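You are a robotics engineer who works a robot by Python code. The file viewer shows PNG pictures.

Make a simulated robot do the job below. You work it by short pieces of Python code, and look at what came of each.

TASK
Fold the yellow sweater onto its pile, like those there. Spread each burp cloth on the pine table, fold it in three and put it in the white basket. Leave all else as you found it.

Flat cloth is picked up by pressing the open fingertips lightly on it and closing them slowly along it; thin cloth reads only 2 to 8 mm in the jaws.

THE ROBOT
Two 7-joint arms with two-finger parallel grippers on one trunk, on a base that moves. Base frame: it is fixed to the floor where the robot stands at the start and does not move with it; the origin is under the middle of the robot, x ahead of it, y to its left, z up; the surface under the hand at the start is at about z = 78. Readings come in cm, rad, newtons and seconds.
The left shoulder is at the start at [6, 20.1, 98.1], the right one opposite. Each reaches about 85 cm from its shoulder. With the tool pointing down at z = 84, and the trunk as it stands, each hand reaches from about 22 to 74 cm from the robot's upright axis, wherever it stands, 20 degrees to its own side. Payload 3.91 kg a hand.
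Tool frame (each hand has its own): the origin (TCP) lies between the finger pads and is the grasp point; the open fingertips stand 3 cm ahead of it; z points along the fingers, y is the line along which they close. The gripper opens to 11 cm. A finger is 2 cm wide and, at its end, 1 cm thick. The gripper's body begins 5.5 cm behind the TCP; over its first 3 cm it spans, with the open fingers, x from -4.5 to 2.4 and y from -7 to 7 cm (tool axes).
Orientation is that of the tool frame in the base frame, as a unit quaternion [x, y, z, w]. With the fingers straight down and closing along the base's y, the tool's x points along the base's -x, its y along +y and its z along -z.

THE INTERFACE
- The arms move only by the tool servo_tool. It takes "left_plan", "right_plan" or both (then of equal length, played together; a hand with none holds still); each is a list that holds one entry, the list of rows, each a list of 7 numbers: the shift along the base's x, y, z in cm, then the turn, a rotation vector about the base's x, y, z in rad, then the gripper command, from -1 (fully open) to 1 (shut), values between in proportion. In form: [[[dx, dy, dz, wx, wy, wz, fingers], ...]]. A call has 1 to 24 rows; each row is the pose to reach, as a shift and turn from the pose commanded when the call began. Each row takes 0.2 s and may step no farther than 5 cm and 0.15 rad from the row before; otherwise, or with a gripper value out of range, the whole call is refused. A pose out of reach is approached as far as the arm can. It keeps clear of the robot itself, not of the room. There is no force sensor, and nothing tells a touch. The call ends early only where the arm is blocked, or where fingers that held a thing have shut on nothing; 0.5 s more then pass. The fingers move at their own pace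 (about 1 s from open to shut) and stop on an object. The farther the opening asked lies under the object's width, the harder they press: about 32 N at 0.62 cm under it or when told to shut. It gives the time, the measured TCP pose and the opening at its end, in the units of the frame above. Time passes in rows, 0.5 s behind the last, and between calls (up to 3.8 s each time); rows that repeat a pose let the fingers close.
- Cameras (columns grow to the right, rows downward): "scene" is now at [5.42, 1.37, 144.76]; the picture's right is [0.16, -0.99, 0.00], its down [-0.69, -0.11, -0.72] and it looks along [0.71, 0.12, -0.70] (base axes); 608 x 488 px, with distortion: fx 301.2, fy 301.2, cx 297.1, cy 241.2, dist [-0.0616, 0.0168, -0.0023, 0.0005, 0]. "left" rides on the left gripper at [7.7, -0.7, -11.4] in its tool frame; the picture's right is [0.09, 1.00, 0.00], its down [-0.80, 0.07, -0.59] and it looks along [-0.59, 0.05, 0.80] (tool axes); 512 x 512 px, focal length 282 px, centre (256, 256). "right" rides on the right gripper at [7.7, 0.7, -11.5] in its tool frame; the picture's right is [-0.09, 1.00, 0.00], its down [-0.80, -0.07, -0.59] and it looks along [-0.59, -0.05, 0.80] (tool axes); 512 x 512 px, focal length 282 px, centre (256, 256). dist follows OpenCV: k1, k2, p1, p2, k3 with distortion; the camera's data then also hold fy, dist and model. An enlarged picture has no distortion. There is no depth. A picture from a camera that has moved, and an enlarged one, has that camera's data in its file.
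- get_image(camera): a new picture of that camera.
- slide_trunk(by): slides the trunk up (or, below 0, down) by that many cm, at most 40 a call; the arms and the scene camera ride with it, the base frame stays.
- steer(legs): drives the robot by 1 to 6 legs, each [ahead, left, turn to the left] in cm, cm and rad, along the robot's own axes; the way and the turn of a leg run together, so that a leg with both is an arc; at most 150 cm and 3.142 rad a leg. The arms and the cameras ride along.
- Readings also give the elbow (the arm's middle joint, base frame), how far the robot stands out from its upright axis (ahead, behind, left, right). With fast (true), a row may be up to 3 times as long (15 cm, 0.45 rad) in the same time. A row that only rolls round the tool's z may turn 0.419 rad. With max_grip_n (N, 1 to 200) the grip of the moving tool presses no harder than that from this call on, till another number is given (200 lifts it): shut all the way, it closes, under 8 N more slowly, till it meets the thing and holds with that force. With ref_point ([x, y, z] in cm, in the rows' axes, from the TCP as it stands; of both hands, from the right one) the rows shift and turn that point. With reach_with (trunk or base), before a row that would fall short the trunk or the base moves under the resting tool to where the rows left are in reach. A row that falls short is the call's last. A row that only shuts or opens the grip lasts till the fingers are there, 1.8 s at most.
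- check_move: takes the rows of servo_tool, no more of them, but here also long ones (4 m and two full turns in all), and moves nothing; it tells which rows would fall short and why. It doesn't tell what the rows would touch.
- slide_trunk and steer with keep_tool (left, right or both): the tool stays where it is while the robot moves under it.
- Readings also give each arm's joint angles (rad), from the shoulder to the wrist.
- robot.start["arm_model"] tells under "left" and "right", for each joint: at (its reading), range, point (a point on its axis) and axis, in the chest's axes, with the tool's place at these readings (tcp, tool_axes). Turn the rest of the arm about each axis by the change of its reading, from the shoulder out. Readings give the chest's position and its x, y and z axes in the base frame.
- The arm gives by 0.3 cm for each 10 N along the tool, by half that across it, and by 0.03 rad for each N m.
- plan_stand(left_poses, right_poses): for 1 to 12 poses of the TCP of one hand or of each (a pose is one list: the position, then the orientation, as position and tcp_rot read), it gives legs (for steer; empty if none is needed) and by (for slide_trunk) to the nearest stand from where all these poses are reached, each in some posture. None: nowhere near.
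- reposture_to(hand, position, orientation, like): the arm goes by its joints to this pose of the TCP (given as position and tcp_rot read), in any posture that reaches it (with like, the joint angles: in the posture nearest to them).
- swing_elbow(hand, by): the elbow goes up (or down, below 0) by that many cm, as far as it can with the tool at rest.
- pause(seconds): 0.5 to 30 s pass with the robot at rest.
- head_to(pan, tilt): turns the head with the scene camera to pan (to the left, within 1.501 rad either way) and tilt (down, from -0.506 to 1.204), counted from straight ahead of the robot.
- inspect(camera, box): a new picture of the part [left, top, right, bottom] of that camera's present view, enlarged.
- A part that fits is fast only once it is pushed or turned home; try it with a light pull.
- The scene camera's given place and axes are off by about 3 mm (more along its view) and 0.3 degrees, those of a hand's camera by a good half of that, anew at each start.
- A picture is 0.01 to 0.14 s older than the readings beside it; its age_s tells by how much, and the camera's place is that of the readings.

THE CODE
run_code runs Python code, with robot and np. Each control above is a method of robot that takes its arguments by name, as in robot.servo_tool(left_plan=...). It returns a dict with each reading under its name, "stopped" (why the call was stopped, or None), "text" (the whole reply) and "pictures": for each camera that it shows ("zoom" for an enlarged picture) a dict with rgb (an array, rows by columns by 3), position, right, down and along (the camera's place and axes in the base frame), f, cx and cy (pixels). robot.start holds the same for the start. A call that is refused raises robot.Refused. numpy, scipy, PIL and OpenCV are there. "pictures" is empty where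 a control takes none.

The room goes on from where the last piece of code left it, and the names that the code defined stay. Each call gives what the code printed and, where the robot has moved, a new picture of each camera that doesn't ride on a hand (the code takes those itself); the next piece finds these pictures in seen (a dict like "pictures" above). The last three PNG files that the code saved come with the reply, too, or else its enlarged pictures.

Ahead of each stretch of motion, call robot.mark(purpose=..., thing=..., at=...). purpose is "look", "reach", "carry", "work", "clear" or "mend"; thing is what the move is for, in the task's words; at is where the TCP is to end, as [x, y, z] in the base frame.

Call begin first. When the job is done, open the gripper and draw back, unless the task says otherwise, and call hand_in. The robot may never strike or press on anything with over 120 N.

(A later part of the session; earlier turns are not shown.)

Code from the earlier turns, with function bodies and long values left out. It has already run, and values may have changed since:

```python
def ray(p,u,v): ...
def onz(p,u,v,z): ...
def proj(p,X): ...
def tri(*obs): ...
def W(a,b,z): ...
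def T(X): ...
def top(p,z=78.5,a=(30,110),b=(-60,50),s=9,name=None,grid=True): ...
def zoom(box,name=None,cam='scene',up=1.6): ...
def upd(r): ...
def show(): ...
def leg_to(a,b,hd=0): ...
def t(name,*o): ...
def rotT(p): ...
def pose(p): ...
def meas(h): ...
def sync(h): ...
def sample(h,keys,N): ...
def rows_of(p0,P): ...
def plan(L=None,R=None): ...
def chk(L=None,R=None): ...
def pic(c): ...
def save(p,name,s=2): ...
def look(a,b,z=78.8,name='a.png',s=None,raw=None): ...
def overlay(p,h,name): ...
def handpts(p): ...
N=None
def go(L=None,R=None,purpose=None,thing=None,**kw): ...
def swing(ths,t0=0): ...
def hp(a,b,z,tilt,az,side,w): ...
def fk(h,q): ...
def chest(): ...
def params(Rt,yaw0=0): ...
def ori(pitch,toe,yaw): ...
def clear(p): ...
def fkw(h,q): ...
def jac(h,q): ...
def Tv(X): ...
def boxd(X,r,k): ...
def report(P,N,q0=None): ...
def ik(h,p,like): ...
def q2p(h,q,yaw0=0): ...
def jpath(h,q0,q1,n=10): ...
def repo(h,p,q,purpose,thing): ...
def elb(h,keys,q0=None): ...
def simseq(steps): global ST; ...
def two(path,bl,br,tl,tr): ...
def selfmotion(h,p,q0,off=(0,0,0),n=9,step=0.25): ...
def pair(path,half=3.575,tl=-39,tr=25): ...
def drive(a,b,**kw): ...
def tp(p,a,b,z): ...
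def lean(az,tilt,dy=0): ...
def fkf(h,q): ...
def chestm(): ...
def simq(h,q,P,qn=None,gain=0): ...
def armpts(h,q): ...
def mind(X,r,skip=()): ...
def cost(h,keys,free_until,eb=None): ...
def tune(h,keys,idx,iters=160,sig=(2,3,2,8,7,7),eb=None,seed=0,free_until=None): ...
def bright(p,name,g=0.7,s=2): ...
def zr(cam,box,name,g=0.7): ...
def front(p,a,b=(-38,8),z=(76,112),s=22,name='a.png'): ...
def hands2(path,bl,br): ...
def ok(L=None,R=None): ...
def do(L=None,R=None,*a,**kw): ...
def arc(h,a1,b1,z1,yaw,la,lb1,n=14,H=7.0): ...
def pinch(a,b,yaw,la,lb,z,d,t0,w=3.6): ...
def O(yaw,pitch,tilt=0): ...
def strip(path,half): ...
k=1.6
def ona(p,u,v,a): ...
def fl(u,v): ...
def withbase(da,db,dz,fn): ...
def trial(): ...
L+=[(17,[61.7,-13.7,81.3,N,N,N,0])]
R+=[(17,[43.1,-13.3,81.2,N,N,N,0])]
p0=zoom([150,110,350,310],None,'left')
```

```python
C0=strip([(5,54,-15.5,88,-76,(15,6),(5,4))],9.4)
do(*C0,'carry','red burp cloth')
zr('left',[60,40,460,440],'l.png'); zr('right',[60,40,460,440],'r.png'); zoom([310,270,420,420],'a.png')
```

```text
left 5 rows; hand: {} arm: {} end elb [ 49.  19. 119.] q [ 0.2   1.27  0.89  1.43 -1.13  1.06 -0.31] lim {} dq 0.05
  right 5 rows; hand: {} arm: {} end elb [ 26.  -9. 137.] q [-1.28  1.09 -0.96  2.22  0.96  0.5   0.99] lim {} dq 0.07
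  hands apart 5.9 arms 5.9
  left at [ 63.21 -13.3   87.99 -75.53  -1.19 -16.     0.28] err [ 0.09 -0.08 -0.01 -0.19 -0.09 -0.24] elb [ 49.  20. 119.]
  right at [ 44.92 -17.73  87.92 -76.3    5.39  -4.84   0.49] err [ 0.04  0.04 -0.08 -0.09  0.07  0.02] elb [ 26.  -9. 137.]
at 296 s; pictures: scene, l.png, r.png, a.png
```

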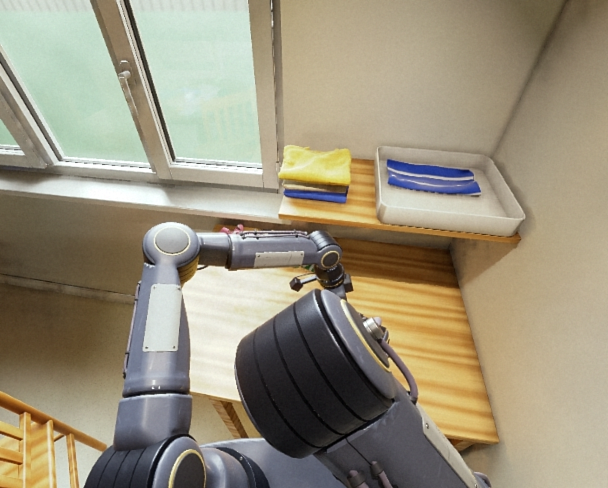

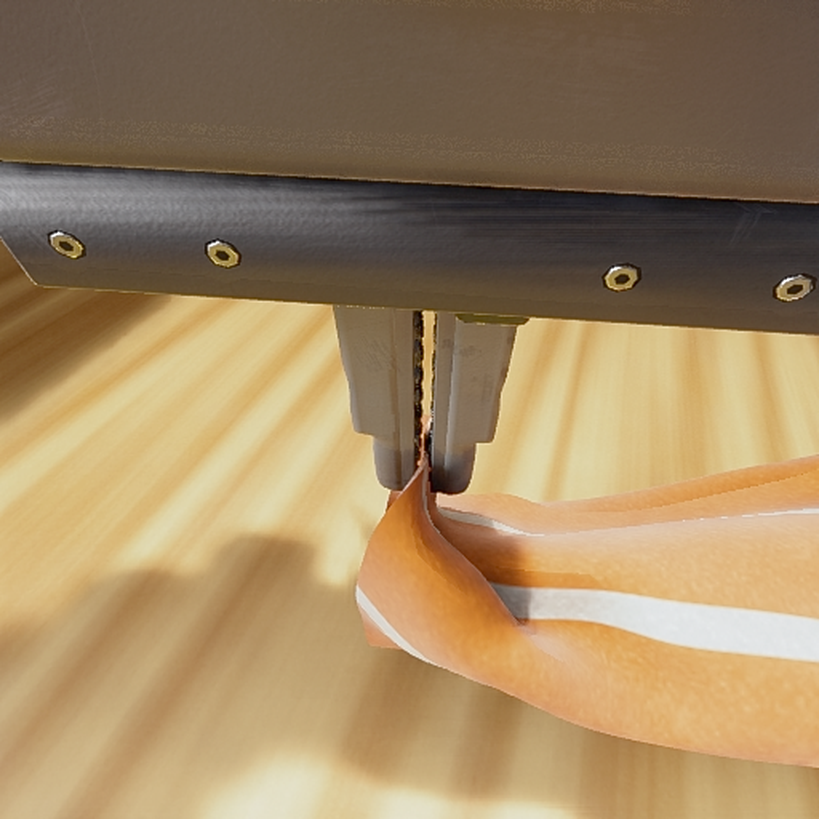

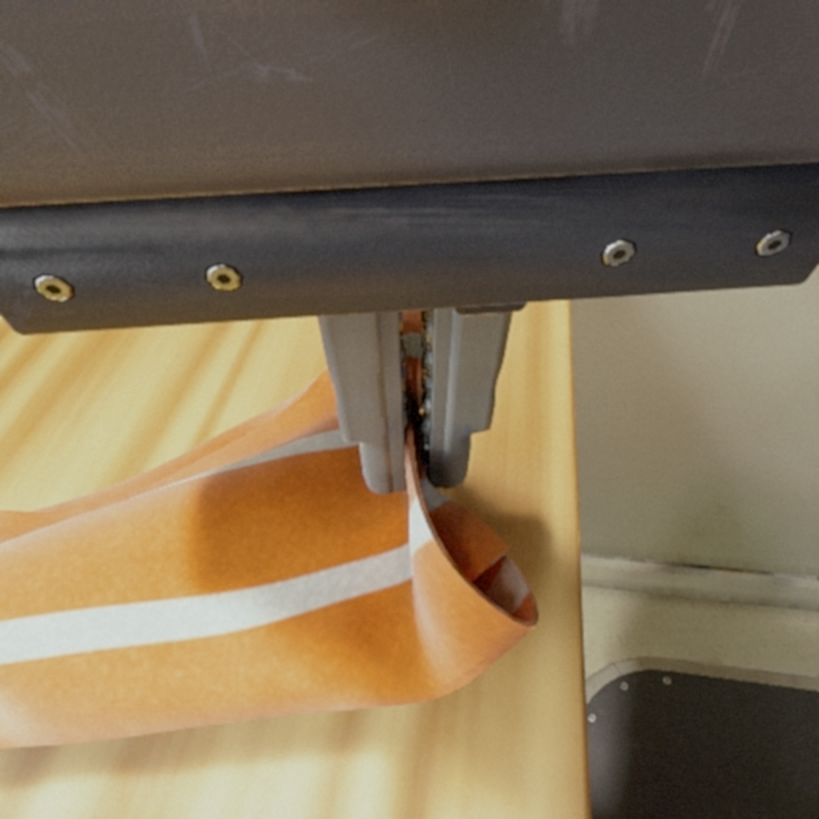

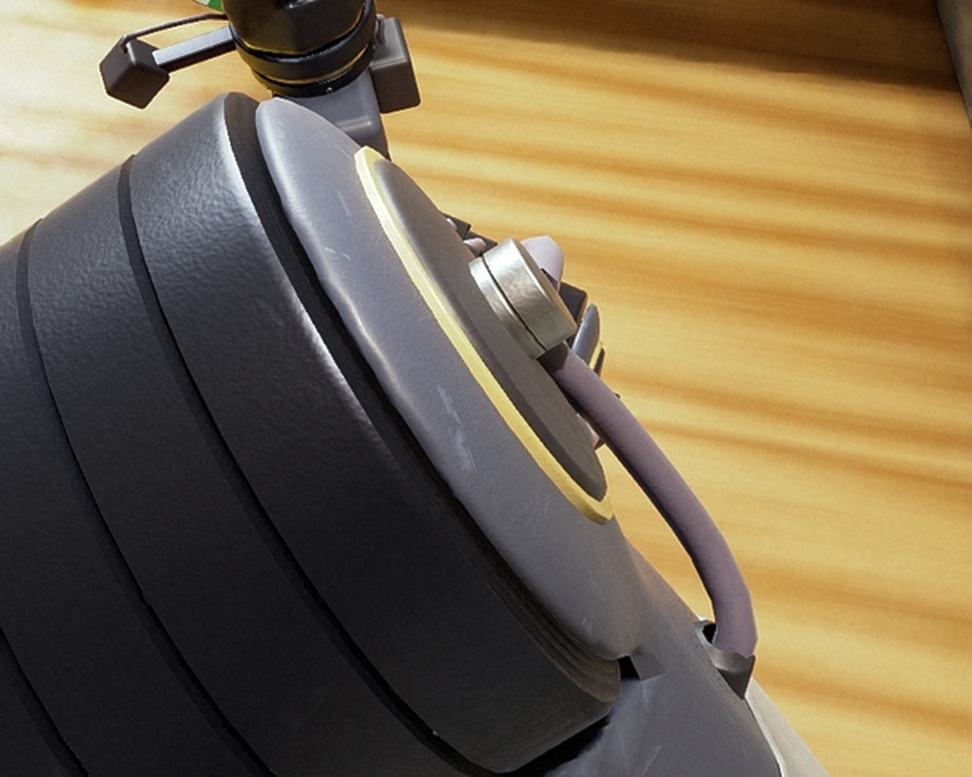

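```python
C1=strip([(7,61,-25,101,-35,(20,14),(10,2)),(15,68,-31,126,0,(28,24),(16,-4))],9.5)
do(*C1,'carry','red burp cloth')
zr('left',[60,40,460,440],'l.png'); zr('right',[60,40,460,440],'r.png'); zoom([370,160,530,280],'a.png')
```

```text
left 15 rows; hand: {'shelf': 3.3} arm: {} end elb [ 41.   9. 137.] q [-0.38  0.83  0.83  0.94 -1.03  1.38  1.05] lim {} dq 0.12
  right 15 rows; hand: {} arm: {} end elb [ 29. -30. 144.] q [-0.79  0.5  -1.19  1.14  0.19  1.26 -0.33] lim {} dq 0.13
  hands apart 5.7 arms 5.7
  left at [ 68.11 -21.59 125.99   3.89  28.62 -14.63   0.24] err [ 0.11 -0.09 -0.01 -0.12  0.27  0.06] elb [ 41.   9. 137.]
  right at [ 68.   -40.5  126.     0.69  23.94  -3.81   0.45] err [ 0.   -0.    0.   -0.16 -0.08 -0.05] elb [ 28. -30. 144.]
at 301 s; pictures: scene, l.png, r.png, a.png
```

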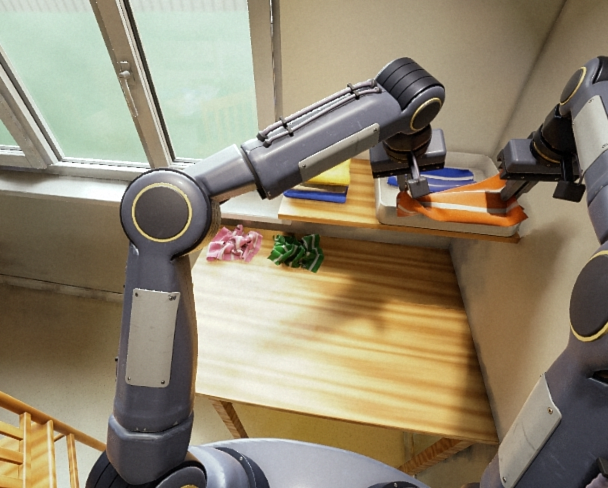

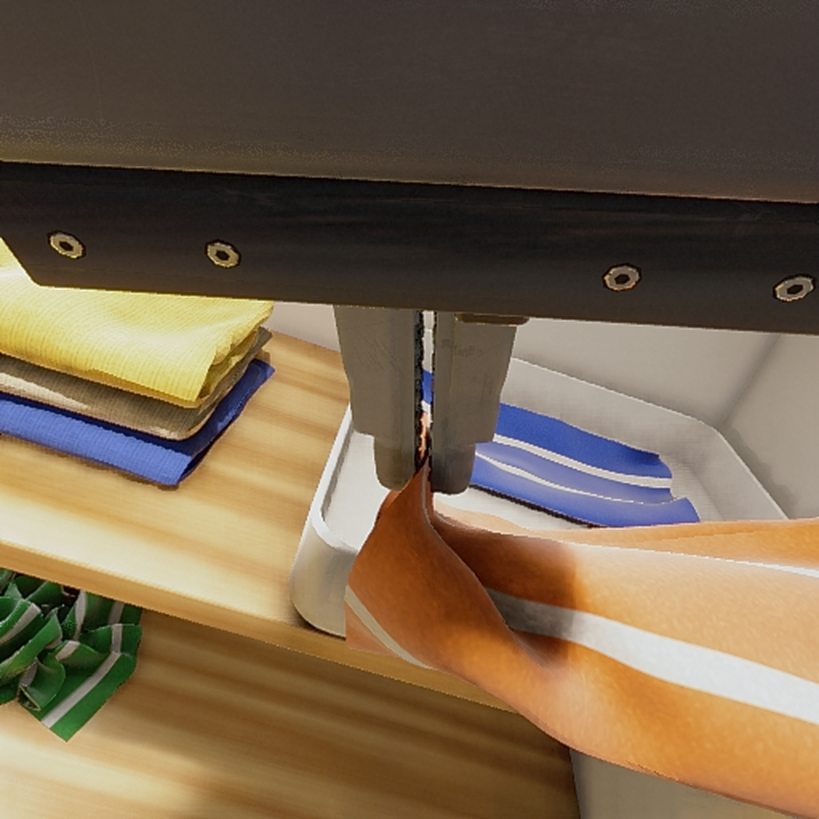

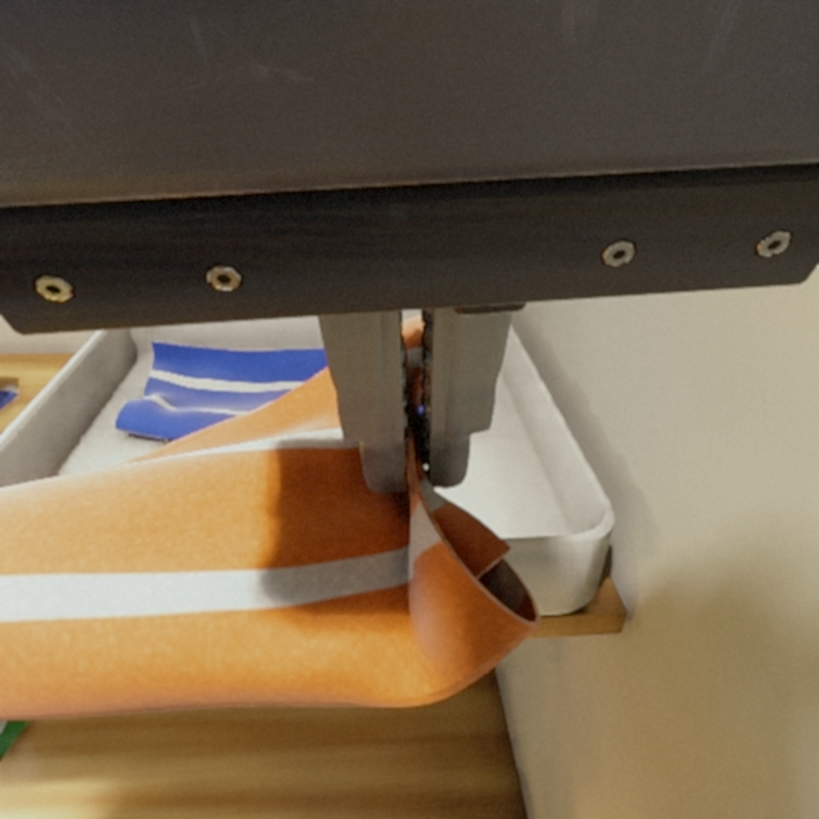

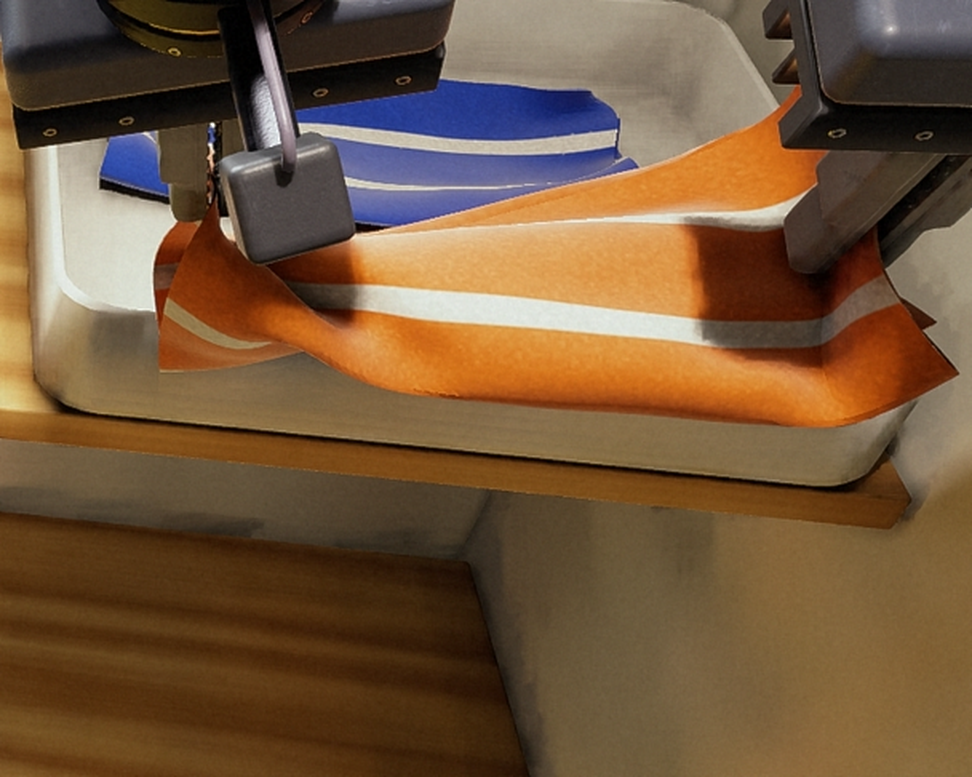

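```python
ps=zoom([370,160,530,280]); pl=zoom([60,40,460,440],None,'left'); pr=zoom([60,40,460,440],None,'right')
t('low corner',(ps,160/k,371/k),(pl,*fl(346,648)))
t('stripe5 end',(ps,166/k,305/k),(pl,*fl(347,592)))
t('R fold2 corner',(ps,958/k,375/k),(pr,*fl(537,622)))
t('R flap1 corner',(ps,936/k,322/k),(pr,*fl(509,548)))
for a in(68,70,72,74): print(a,ona(ps,180/k,228/k,a),ona(ps,160/k,275/k,a))
zoom([388,178,440,226],'a.png'); zr('left',[230,120,330,240],'l.png')
```

```text
low corner [ 66.43 -21.38 120.29] [0.04, 0.04]
stripe5 end [ 64.82 -20.62 124.21] [0.1, 0.1]
R fold2 corner [ 62.46 -42.43 126.19] [0.04, 0.04]
R flap1 corner [ 63.82 -42.01 126.94] [0.06, 0.06]
68 [ 68.   -21.02 125.14] [ 68.   -20.81 123.19]
70 [ 70.   -21.5  123.82] [ 70.   -21.28 121.79]
72 [ 72.   -21.97 122.5 ] [ 72.   -21.75 120.4 ]
74 [ 74.   -22.44 121.18] [ 74.   -22.21 119.  ]
at 301 s; pictures: a.png, l.png
```

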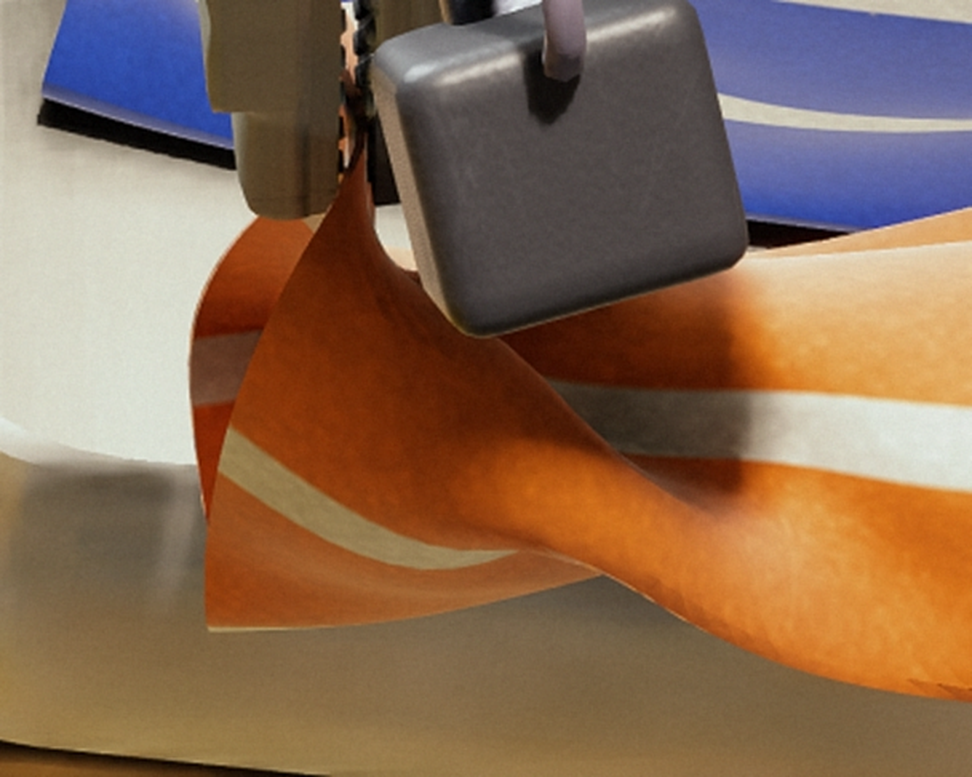

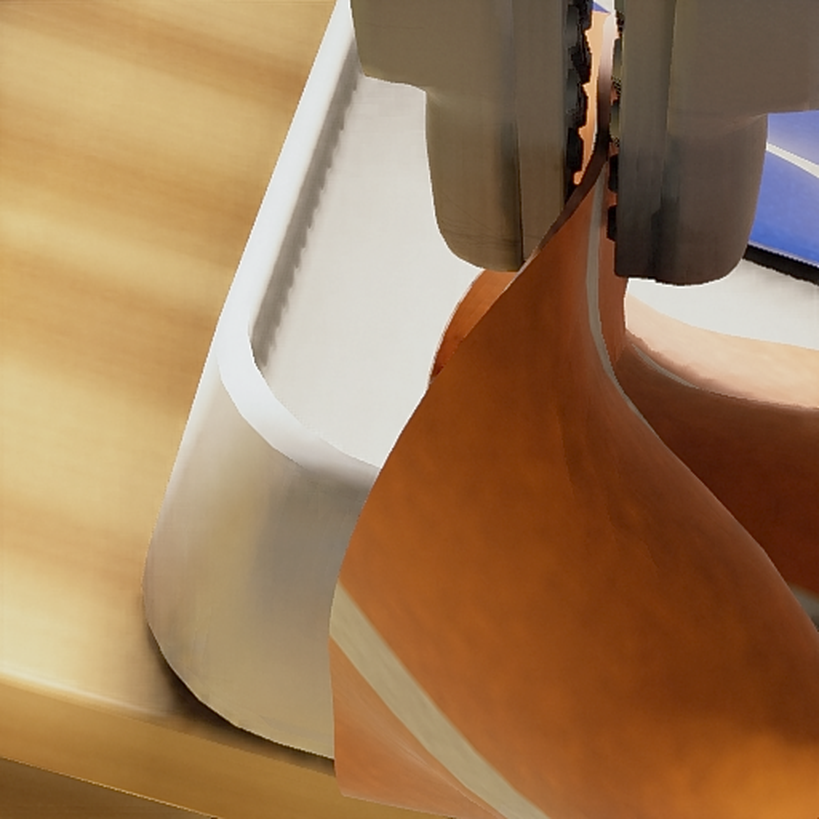

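```python
IGN={'shelf'}
L=[(5,[84.3,-25.3,123,*O(0,26,-11),0]),(9,[84.8,-25.3,118.2,*O(0,24,-10),0]),(15,[82.0,-25.2,113.5,*O(0,22,-8),0])]
R=[(5,[82.5,-44.3,123,*O(0,22,-3),0]),(9,[82.6,-44.3,118.2,*O(0,20,-3),0]),(15,[82.0,-44.4,113.3,*O(0,16,-3),0])]
simseq([('base',6.8,-2.4,0),('go',L,R)])
robot.mark(purpose='carry',thing='red burp cloth',at=[round(float(v),1) for v in W(73.5,-23.3,128.5)])
drive(17.9,-12.4)
do(L,R,'carry','red burp cloth')
zr('left',[60,40,460,440],'l.png'); zr('right',[60,40,460,440],'r.png'); zoom([360,160,520,280],'a.png')
```

```text
base (6.8, -2.4, 0)
  left 15 rows; hand: {'shelf': 1.5, 'bskF': 3.0, 'bskL': 2.4} arm: {} end elb [ 47. -17. 119.] q [-0.84  1.62  0.73 -0.66 -1.15  1.7   0.25] lim {4: -0.69} dq 0.31
  right 15 rows; hand: {'shelf': 1.5, 'wallR': 1.8, 'bskF': 3.8, 'bskR': 3.8} arm: {} end elb [ 47. -32. 138.] q [-0.41  0.8  -1.01  0.98  0.38  1.23 -0.39] lim {} dq 0.1
  hands apart 5.9 arms 5.9
   -> ok
left T [ 73.4  -23.14 128.55] w 0.24 elbow [ 47.27   6.99 137.  ] q [-0.379, 0.819, 0.833, 0.955, -1.035, 1.372, 1.054]
right T [ 73.62 -42.59 128.73] w 0.45 elbow [ 35.29 -32.12 144.2 ] q [-0.805, 0.489, -1.19, 1.152, 0.178, 1.257, -0.316]
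robot [ 18.23 -12.43] -0.003 out [57.0, 29.0, 29.0, 36.0] trunk [-56.6, 2.4] stopped None t 302.4
left hand would fall short: row 5, 6 (row 5: joint 4 at its end (1 is at the shoulder); short by 0.7 cm and 0.017 rad; another posture of the arm reaches the last pose; with reach_with the robot looks for a place from which the rows are in reach)
  left 15 rows; hand: {'shelf': 1.5, 'bskF': 3.0, 'bskL': 2.4} arm: {} end elb [ 47. -17. 119.] q [-0.84  1.62  0.73 -0.65 -1.15  1.69  0.25] lim {4: -0.68} dq 0.59
  right 15 rows; hand: {'shelf': 1.5, 'wallR': 1.8, 'bskF': 3.8, 'bskR': 3.8} arm: {} end elb [ 47. -32. 138.] q [-0.41  0.8  -1.01  0.98  0.38  1.23 -0.39] lim {} dq 0.1
  hands apart 5.9 arms 5.9
Traceback (most recent call last):
  File "code133", line 8, in <module>
    do(L,R,'carry','red burp cloth')
    ~~^^^^^^^^^^^^^^^^^^^^^^^^^^^^^^
  File "code76", line 6, in do
    def do(L=None,R=None,*a,**kw): ok(L,R); return go(L,R,*a,**kw)
                                   ~~^^^^^
  File "code76", line 5, in ok
    if 'every row is in reach' not in r['text']: print(r['text']); report(P,n_); raise RuntimeError('short')
                                                                                 ^^^^^^^^^^^^^^^^^^^^^^^^^^^
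RuntimeError: short
at 303 s; pictures: scene
```

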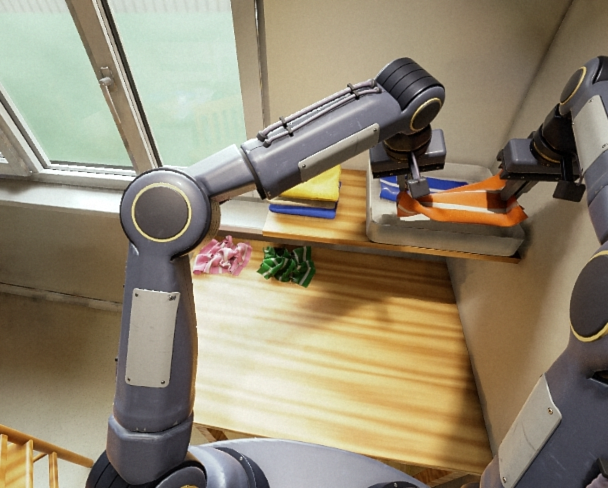

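```python
L=[(5,[83.8,-25.3,123,*O(0,32,-16),0]),(9,[84.8,-25.3,118.2,*O(0,30,-15),0]),(15,[82.1,-25.2,113.6,*O(0,25,-11),0])]
R=[(5,[82.5,-44.3,123,*O(0,24,-3),0]),(9,[82.6,-44.3,118.2,*O(0,20,-3),0]),(15,[82.0,-44.4,113.3,*O(0,16,-3),0])]
do(L,R,'carry','red burp cloth')
zr('left',[60,40,460,440],'l.png'); zr('right',[60,40,460,440],'r.png'); zoom([360,160,520,280],'a.png')
```

```text
left 15 rows; hand: {'shelf': 1.5, 'bskF': 2.7, 'bskL': 2.0} arm: {} end elb [ 52.   3. 130.] q [-0.37  1.1   0.75  0.78 -1.11  1.29  0.94] lim {} dq 0.1
  right 15 rows; hand: {'shelf': 1.5, 'wallR': 1.8, 'bskF': 3.8, 'bskR': 3.8} arm: {} end elb [ 47. -32. 138.] q [-0.41  0.8  -1.01  0.98  0.38  1.23 -0.39] lim {} dq 0.09
  hands apart 6.4 arms 6.4
  left at [ 82.17 -25.25 113.63   2.58  25.09 -10.08   0.24] err [ 0.07 -0.05  0.03  0.13 -0.06  0.21] elb [ 52.   3. 131.]
  right at [ 81.99 -44.39 113.34   0.25  16.21  -2.79   0.45] err [-0.01  0.01  0.04 -0.17  0.2   0.13] elb [ 46. -32. 138.]
at 306 s; pictures: scene, l.png, r.png, a.png
```

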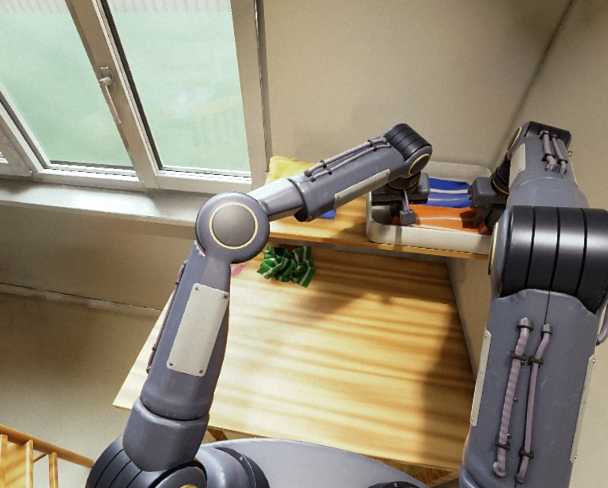

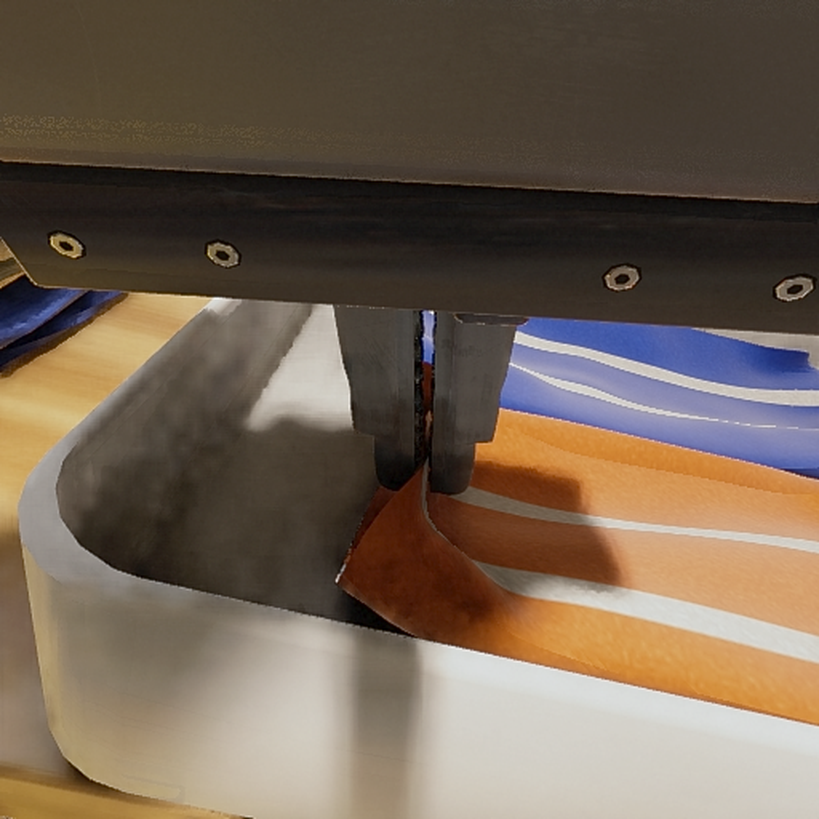

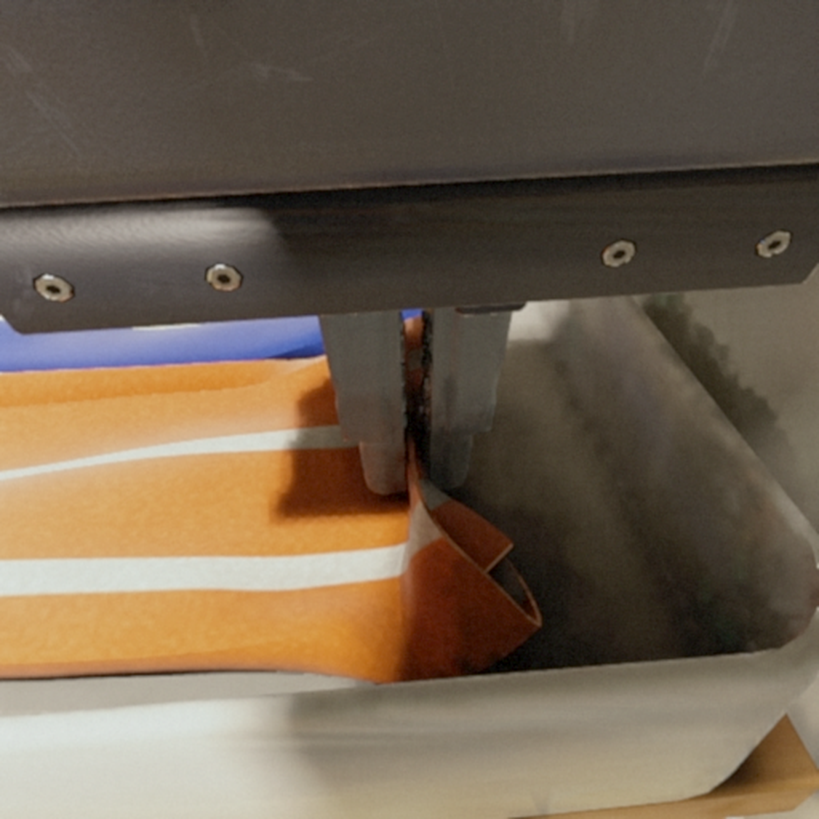

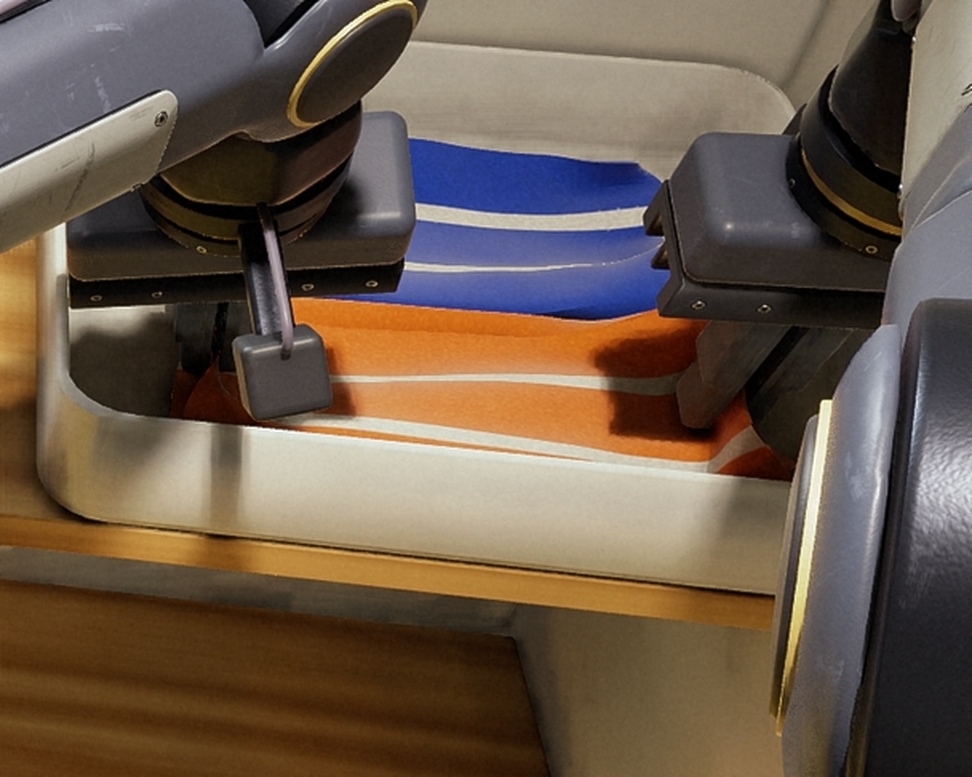

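```python
L=[(4,[N,-24.8,113.6,*O(0,25,-9),3.0]),(6,[N,-24.6,113.9,N,N,N,3.3]),(11,[80.5,-24.6,119.6,*O(0,25,-10),3.3])]
R=[(4,[N,-45.1,113.3,*O(0,16,-7),3.4]),(6,[N,-45.4,113.5,*O(0,16,-8),3.8]),(11,[80.5,-44.5,119.6,*O(0,16,-6),3.8])]
do(L,R,'clear','red burp cloth')
zr('left',[60,40,460,440],'l.png'); zr('right',[60,40,460,440],'r.png'); zoom([360,160,520,280],'a.png')
```

```text
left 11 rows; hand: {'shelf': 1.3, 'bskF': 2.7, 'bskL': 2.0} arm: {} end elb [ 51.   2. 132.] q [-0.43  1.04  0.76  0.69 -1.08  1.42  0.88] lim {} dq 0.03
  right 11 rows; hand: {'shelf': 1.2, 'wallR': 1.5, 'bskF': 3.3, 'bskR': 2.2} arm: {} end elb [ 45. -32. 139.] q [-0.47  0.74 -1.05  0.89  0.31  1.37 -0.36] lim {} dq 0.04
  hands apart 6.4 arms 6.4
  left at [ 80.5  -24.63 119.6    2.34  25.2   -9.21   3.25] err [ 0.   -0.03  0.    0.12  0.08  0.14] elb [ 50.   2. 133.]
  right at [ 80.48 -44.53 119.58   0.61  15.76  -6.05   3.64] err [-0.02 -0.03 -0.02 -0.23 -0.27 -0.2 ] elb [ 44. -32. 139.]
at 309 s; pictures: scene, l.png, r.png, a.png
```

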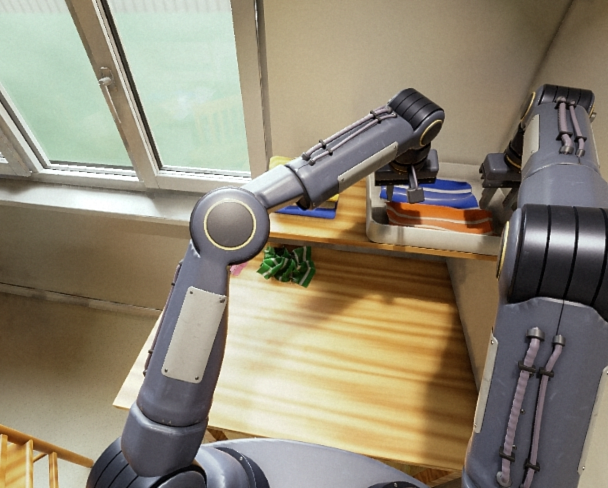

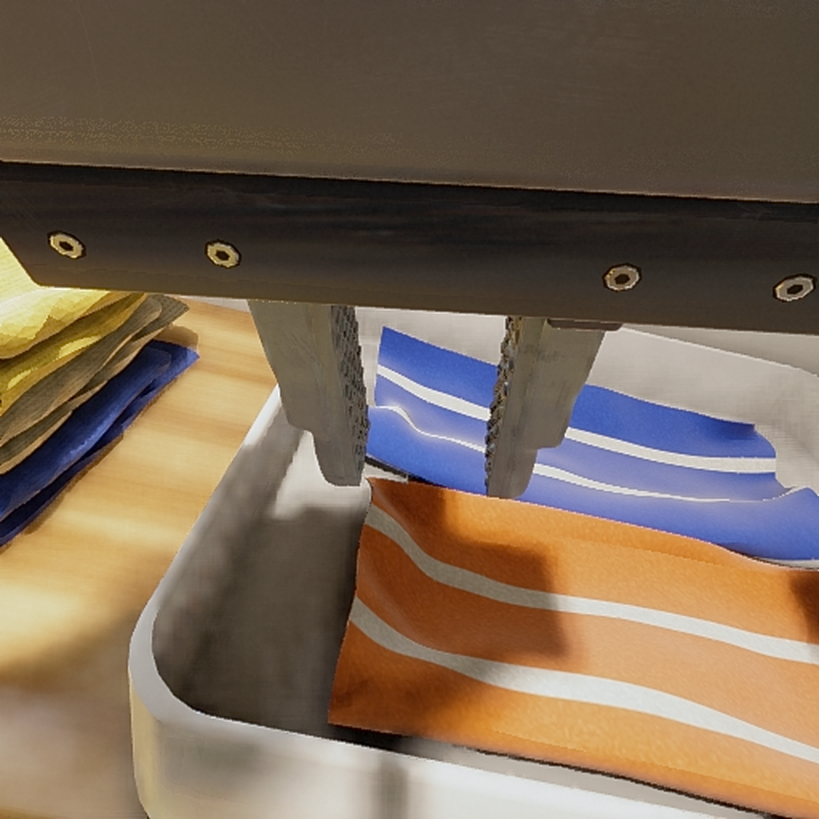

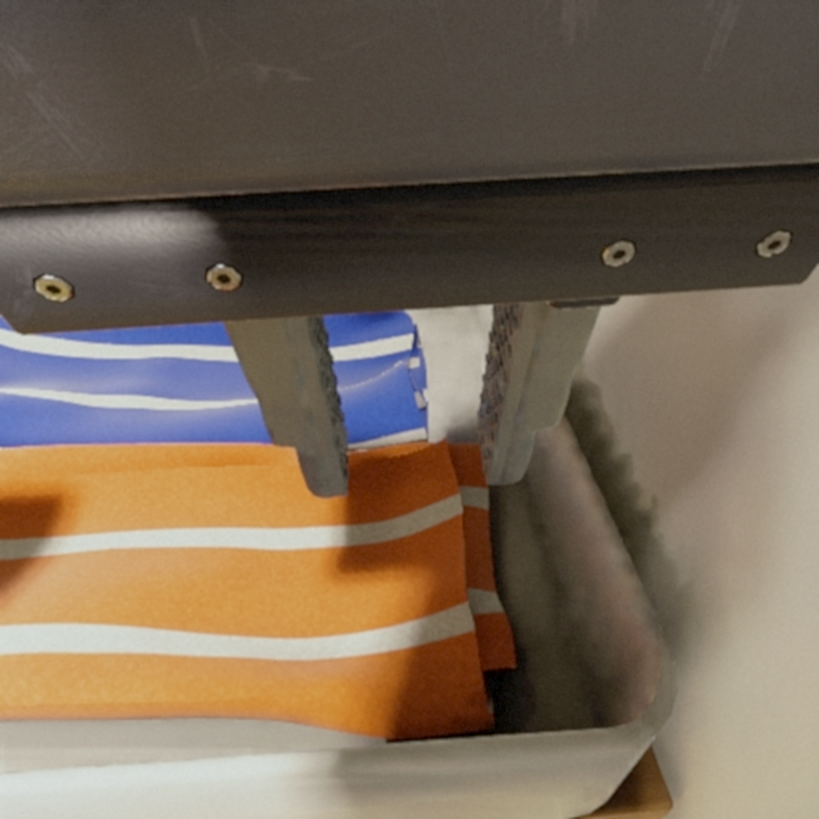

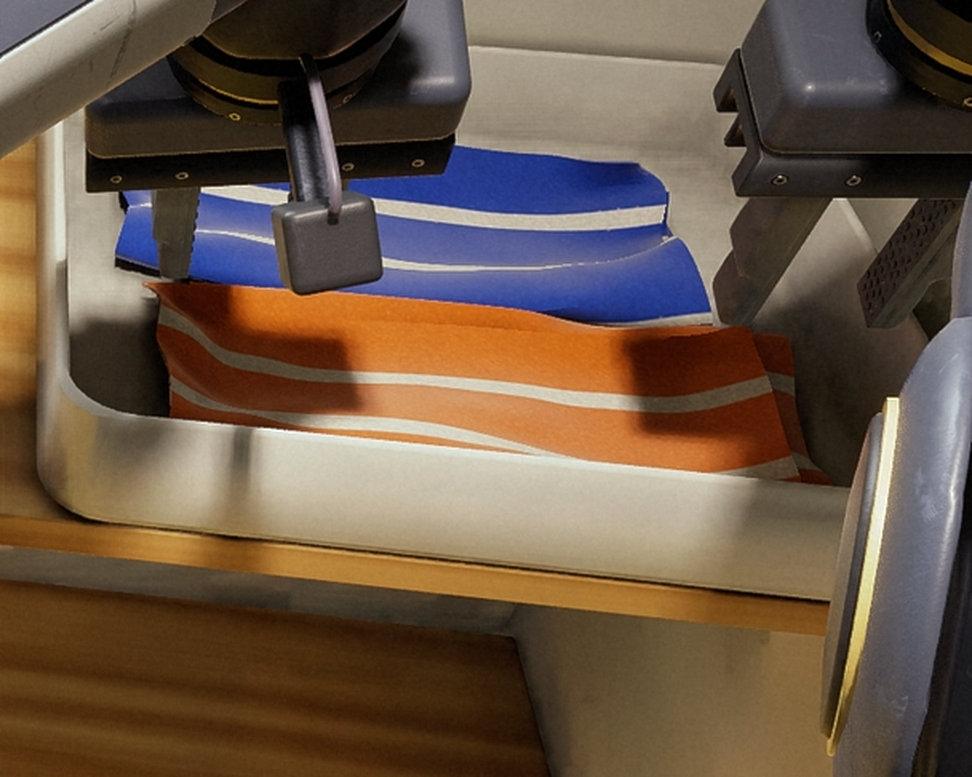

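```python
IGN=set()
look((78,104),(-10,20),79,name='b.png',raw='c.png')
KL=[(6,[68,-16,122,*lean(-10,22),3.4]),(10,[63,-8,112,*lean(-10,16),3.4]),(16,[64,4,94,*lean(-12,20),3.4]),(21,[73,11,85,*lean(-16,32),3.4]),(26,[82,14,81.8,*lean(-20,40),3.4])]
KR=[(6,[68,-38,122,*lean(0,16),3.4]),(10,[64,-31,111,*lean(3,10),3.4]),(16,[64,-19,94,*lean(12,18),3.4]),(21,[72,-11,85.5,*lean(20,32),3.4]),(26,[81,-6.5,81.8,*lean(25,40),3.4])]
simseq([('go',KL,KR),('go',[(5,[89,11.5,78.6,*lean(-22,40),3.4])],[(5,[87.5,-3.5,78.6,*lean(28,42),3.4])])])
```

```text
left 26 rows; hand: {'bskF': 2.6, 'bskL': 2.4, 'table': 3.2} arm: {} end elb [ 49.  28. 123.] q [ 0.57  1.04  0.35  1.54 -2.05  0.07  1.08] lim {} dq 0.17
  right 26 rows; hand: {'wallR': 2.7, 'bskF': 2.8, 'table': 3.2} arm: {} end elb [ 53. -21. 126.] q [-0.5   1.29 -0.26  1.44  0.28 -0.15 -0.34] lim {} dq 0.13
  hands apart 6.9 arms 6.9
   -> ok
  left 5 rows; hand: {'table': -0.0} arm: {} end elb [ 55.  18. 121.] q [ 0.21  1.22 -0.12  1.19 -1.98 -0.23  1.35] lim {} dq 0.13
  right 5 rows; hand: {'table': -0.1} arm: {'shelf': 3.4} end elb [ 55. -21. 119.] q [-0.42  1.5  -0.24  1.05  0.24  0.   -0.37] lim {} dq 0.09
  hands apart 5.8 arms 5.8
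   -> ok
at 309 s; pictures: c.png, b.png
```

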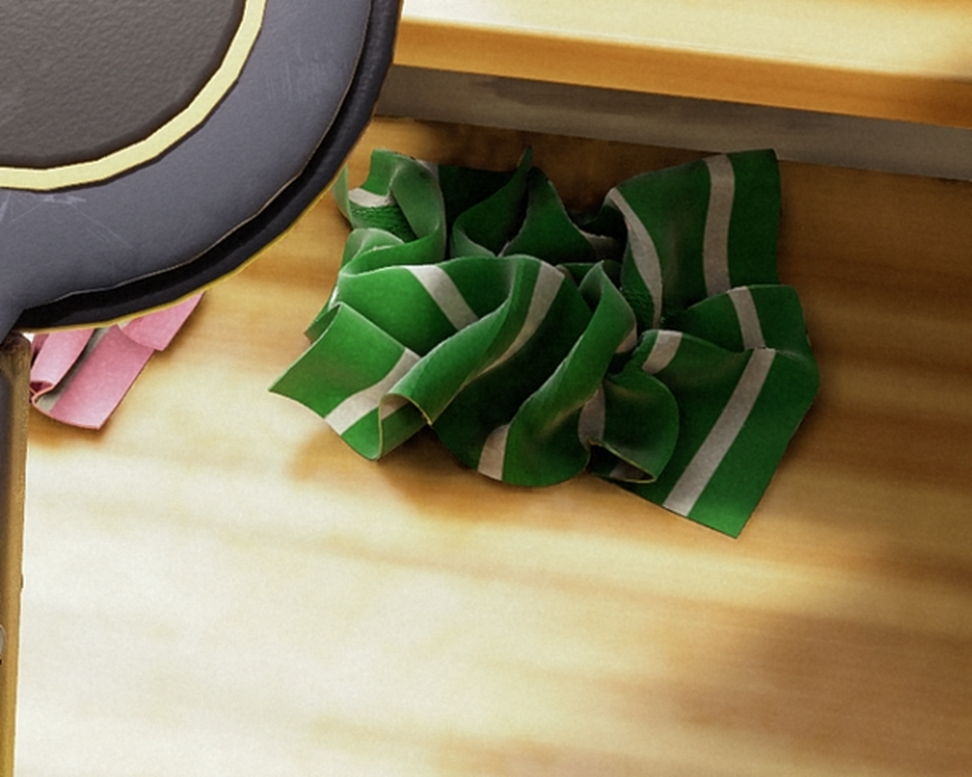

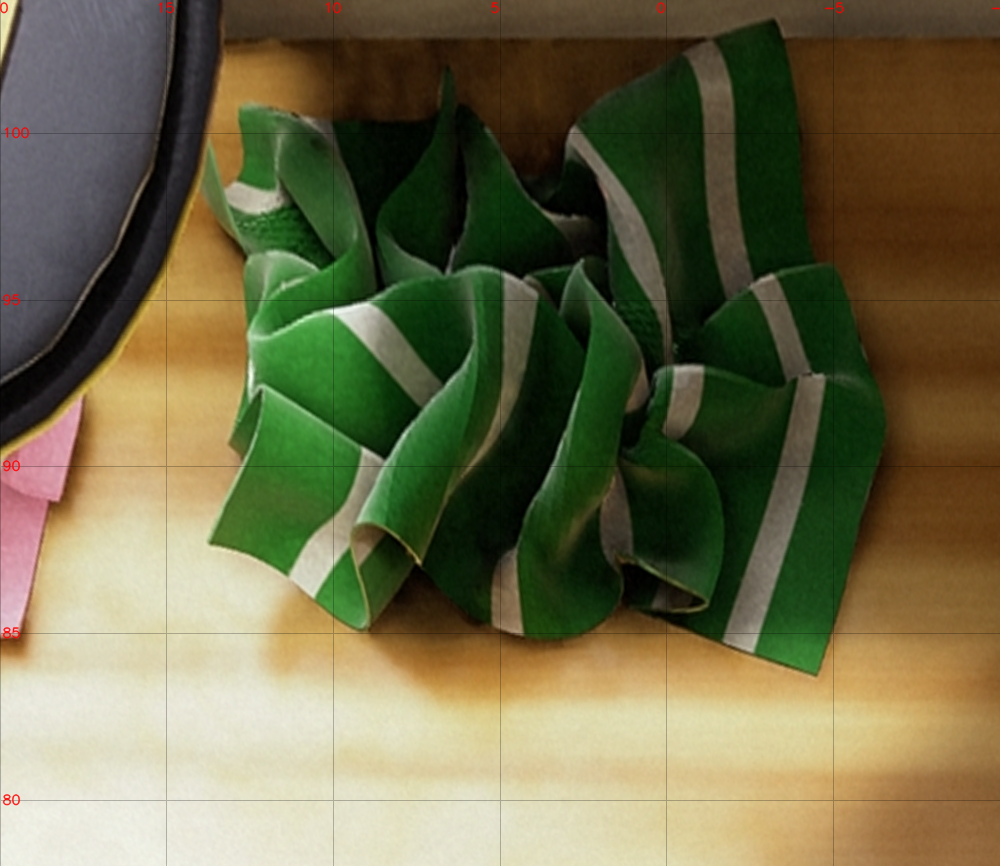

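```python
KL[-1]=(26,[82.5,14,82.3,*lean(-18,40),3.4]); KR[-1]=(26,[80.5,-5.8,81.8,*lean(22,40),3.4])
KL[0]=(6,[68,-17,122.5,*lean(-10,22),3.4]); KR[0]=(6,[68,-38.5,122.5,*lean(0,16),3.4])
do(KL,KR,'reach','green burp cloth')
pl=zr('left',[100,60,420,380],'l.png'); pr=zr('right',[100,60,420,380],'r.png'); Zs=look((78,104),(-10,20),79,name='b.png')
```

```text
left 26 rows; hand: {'bskF': 2.8, 'bskL': 2.5, 'table': 3.7} arm: {} end elb [ 49.  28. 123.] q [ 0.56  1.04  0.36  1.54 -2.03  0.11  1.09] lim {} dq 0.17
  right 26 rows; hand: {'wallR': 2.7, 'bskF': 2.9, 'table': 3.2} arm: {} end elb [ 52. -19. 126.] q [-0.58  1.32 -0.32  1.45  0.37 -0.15 -0.3 ] lim {} dq 0.13
  hands apart 6.8 arms 6.8
  left at [ 82.55  14.03  82.24 -18.31  38.14 -12.48   3.25] err [ 0.05  0.03 -0.06 -0.31  0.1  -0.12] elb [ 49.  29. 123.]
  right at [80.57 -5.78 81.82 21.89 36.99 14.81  3.36] err [ 0.07  0.02  0.02 -0.11 -0.09 -0.17] elb [ 52. -19. 126.]
at 316 s; pictures: scene, l.png, r.png, b.png
```

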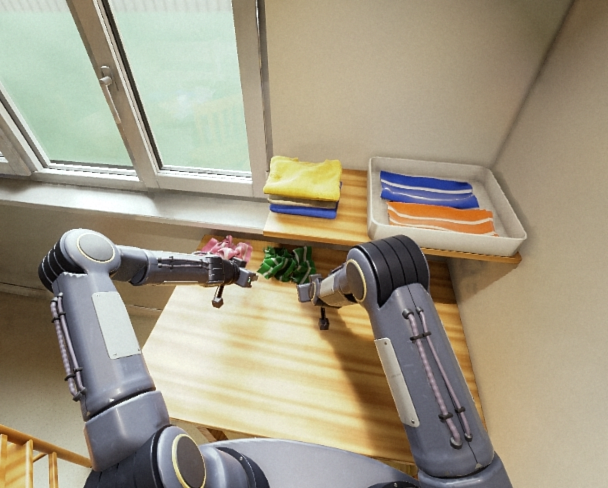

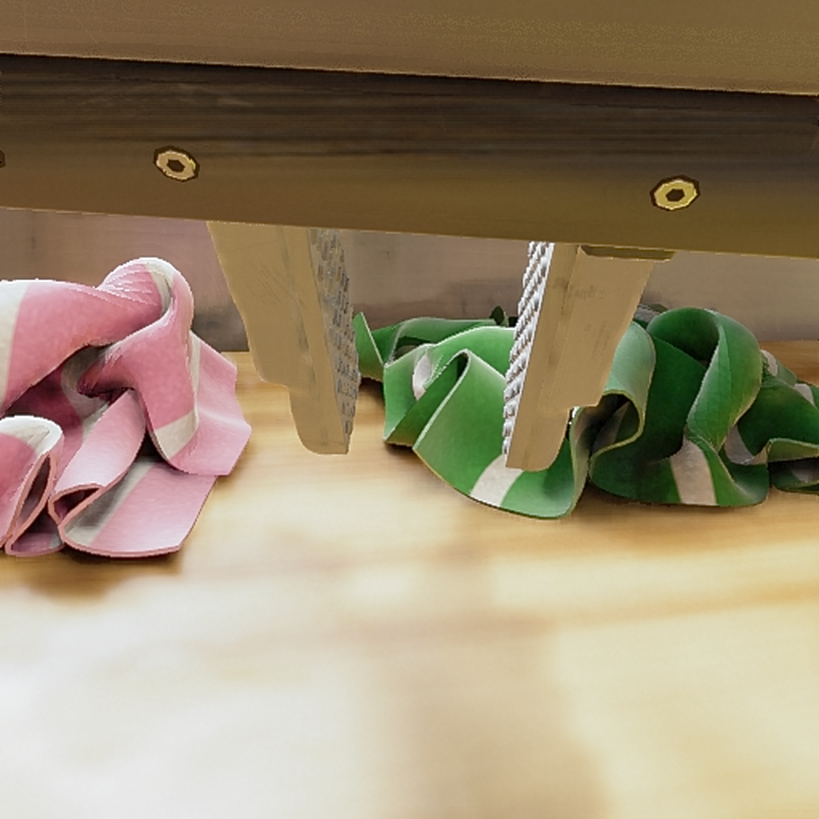

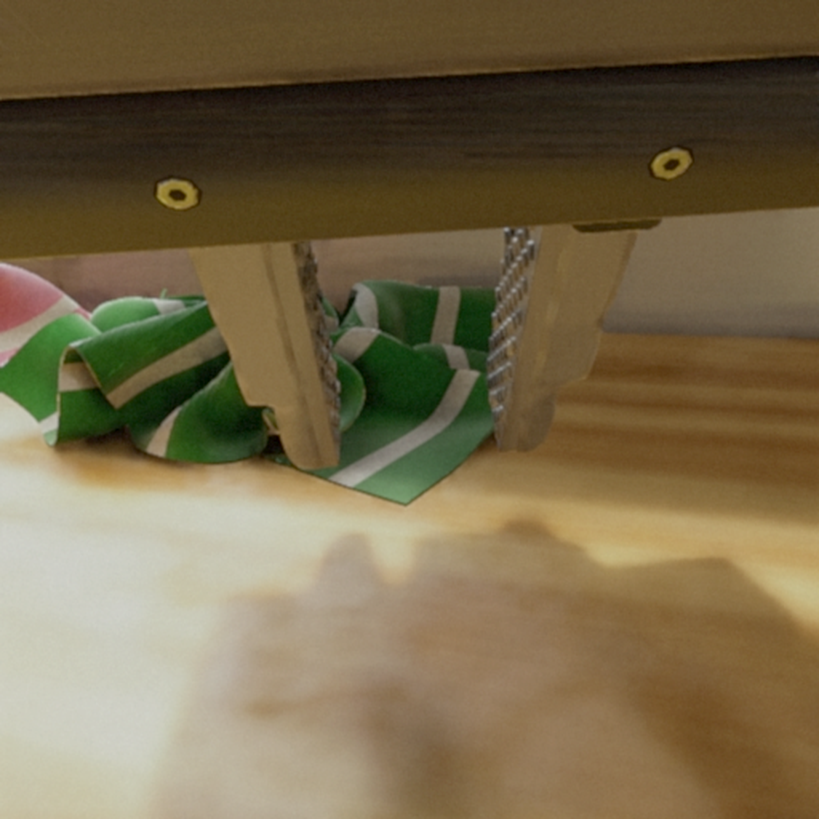

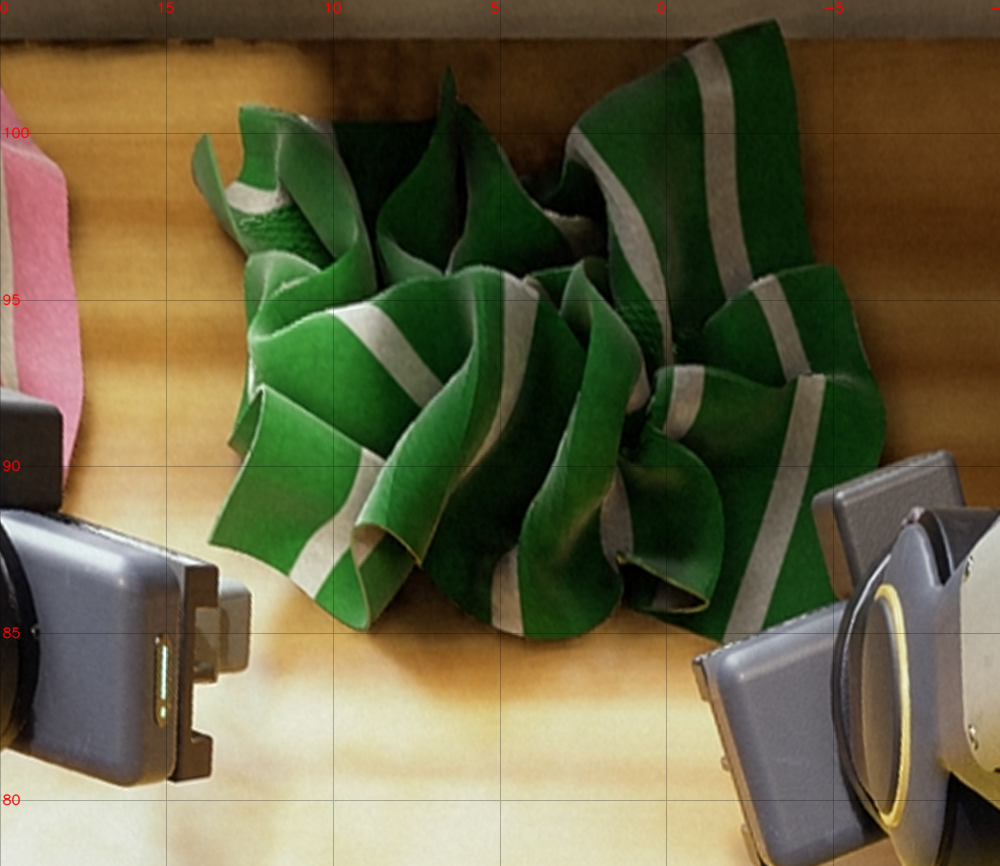

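```python
def sv(a,b,z=79): return tuple(proj(Zs,W(a,b,z)))
def px(x,y): return sv(104-y/33.33,20-x/33.33)
t('L corner',(pl,*fl(413,448)),(Zs,*px(209,543)))
t('L stripe',(pl,*fl(485,503)),(Zs,*px(301,586)))
t('L ridge',(pl,*fl(467,351)),(Zs,*px(261,388)))
t('L fold',(pl,*fl(560,518)),(Zs,*px(366,629)))
t('L side low',(pl,*fl(385,440)),(Zs,*px(230,441)))
t('loop tip',(pl,*fl(640,435)),(Zs,*px(419,563)))
t('R corner',(pr,*fl(405,505)),(Zs,*px(819,674)))
for nm,(u,v) in (('corner',(405,505)),('side',(460,465)),('near',(340,484))): print(nm,T(onz(pr,*fl(u,v),78.15)))
for nm,(u,v) in (('pink corner',(180,550)),('pink near',(100,555)),('pink side',(216,478))): print(nm,T(onz(pl,*fl(u,v),78.5)))
```

```text
L corner [86.76 13.25 79.94] [0.22, 0.22]
L stripe [86.76 10.97 78.14] [0.32, 0.32]
L ridge [89.44 11.   82.06] [0.33, 0.33]
L fold [85.49  9.06 78.15] [0.26, 0.26]
L side low [91.15 13.1  78.29] [0.24, 0.24]
loop tip [85.48  6.85 80.65] [0.3, 0.3]
R corner [84.55 -4.16 77.61] [0.38, 0.38]
corner [83.23 -4.27 78.15]
side [85.96 -5.12 78.15]
near [84.01 -1.96 78.15]
pink corner [84.45 19.34 78.5 ]
pink near [84.52 21.13 78.5 ]
pink side [88.18 18.57 78.5 ]
at 316 s; pictures: none, as the robot has not moved
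```

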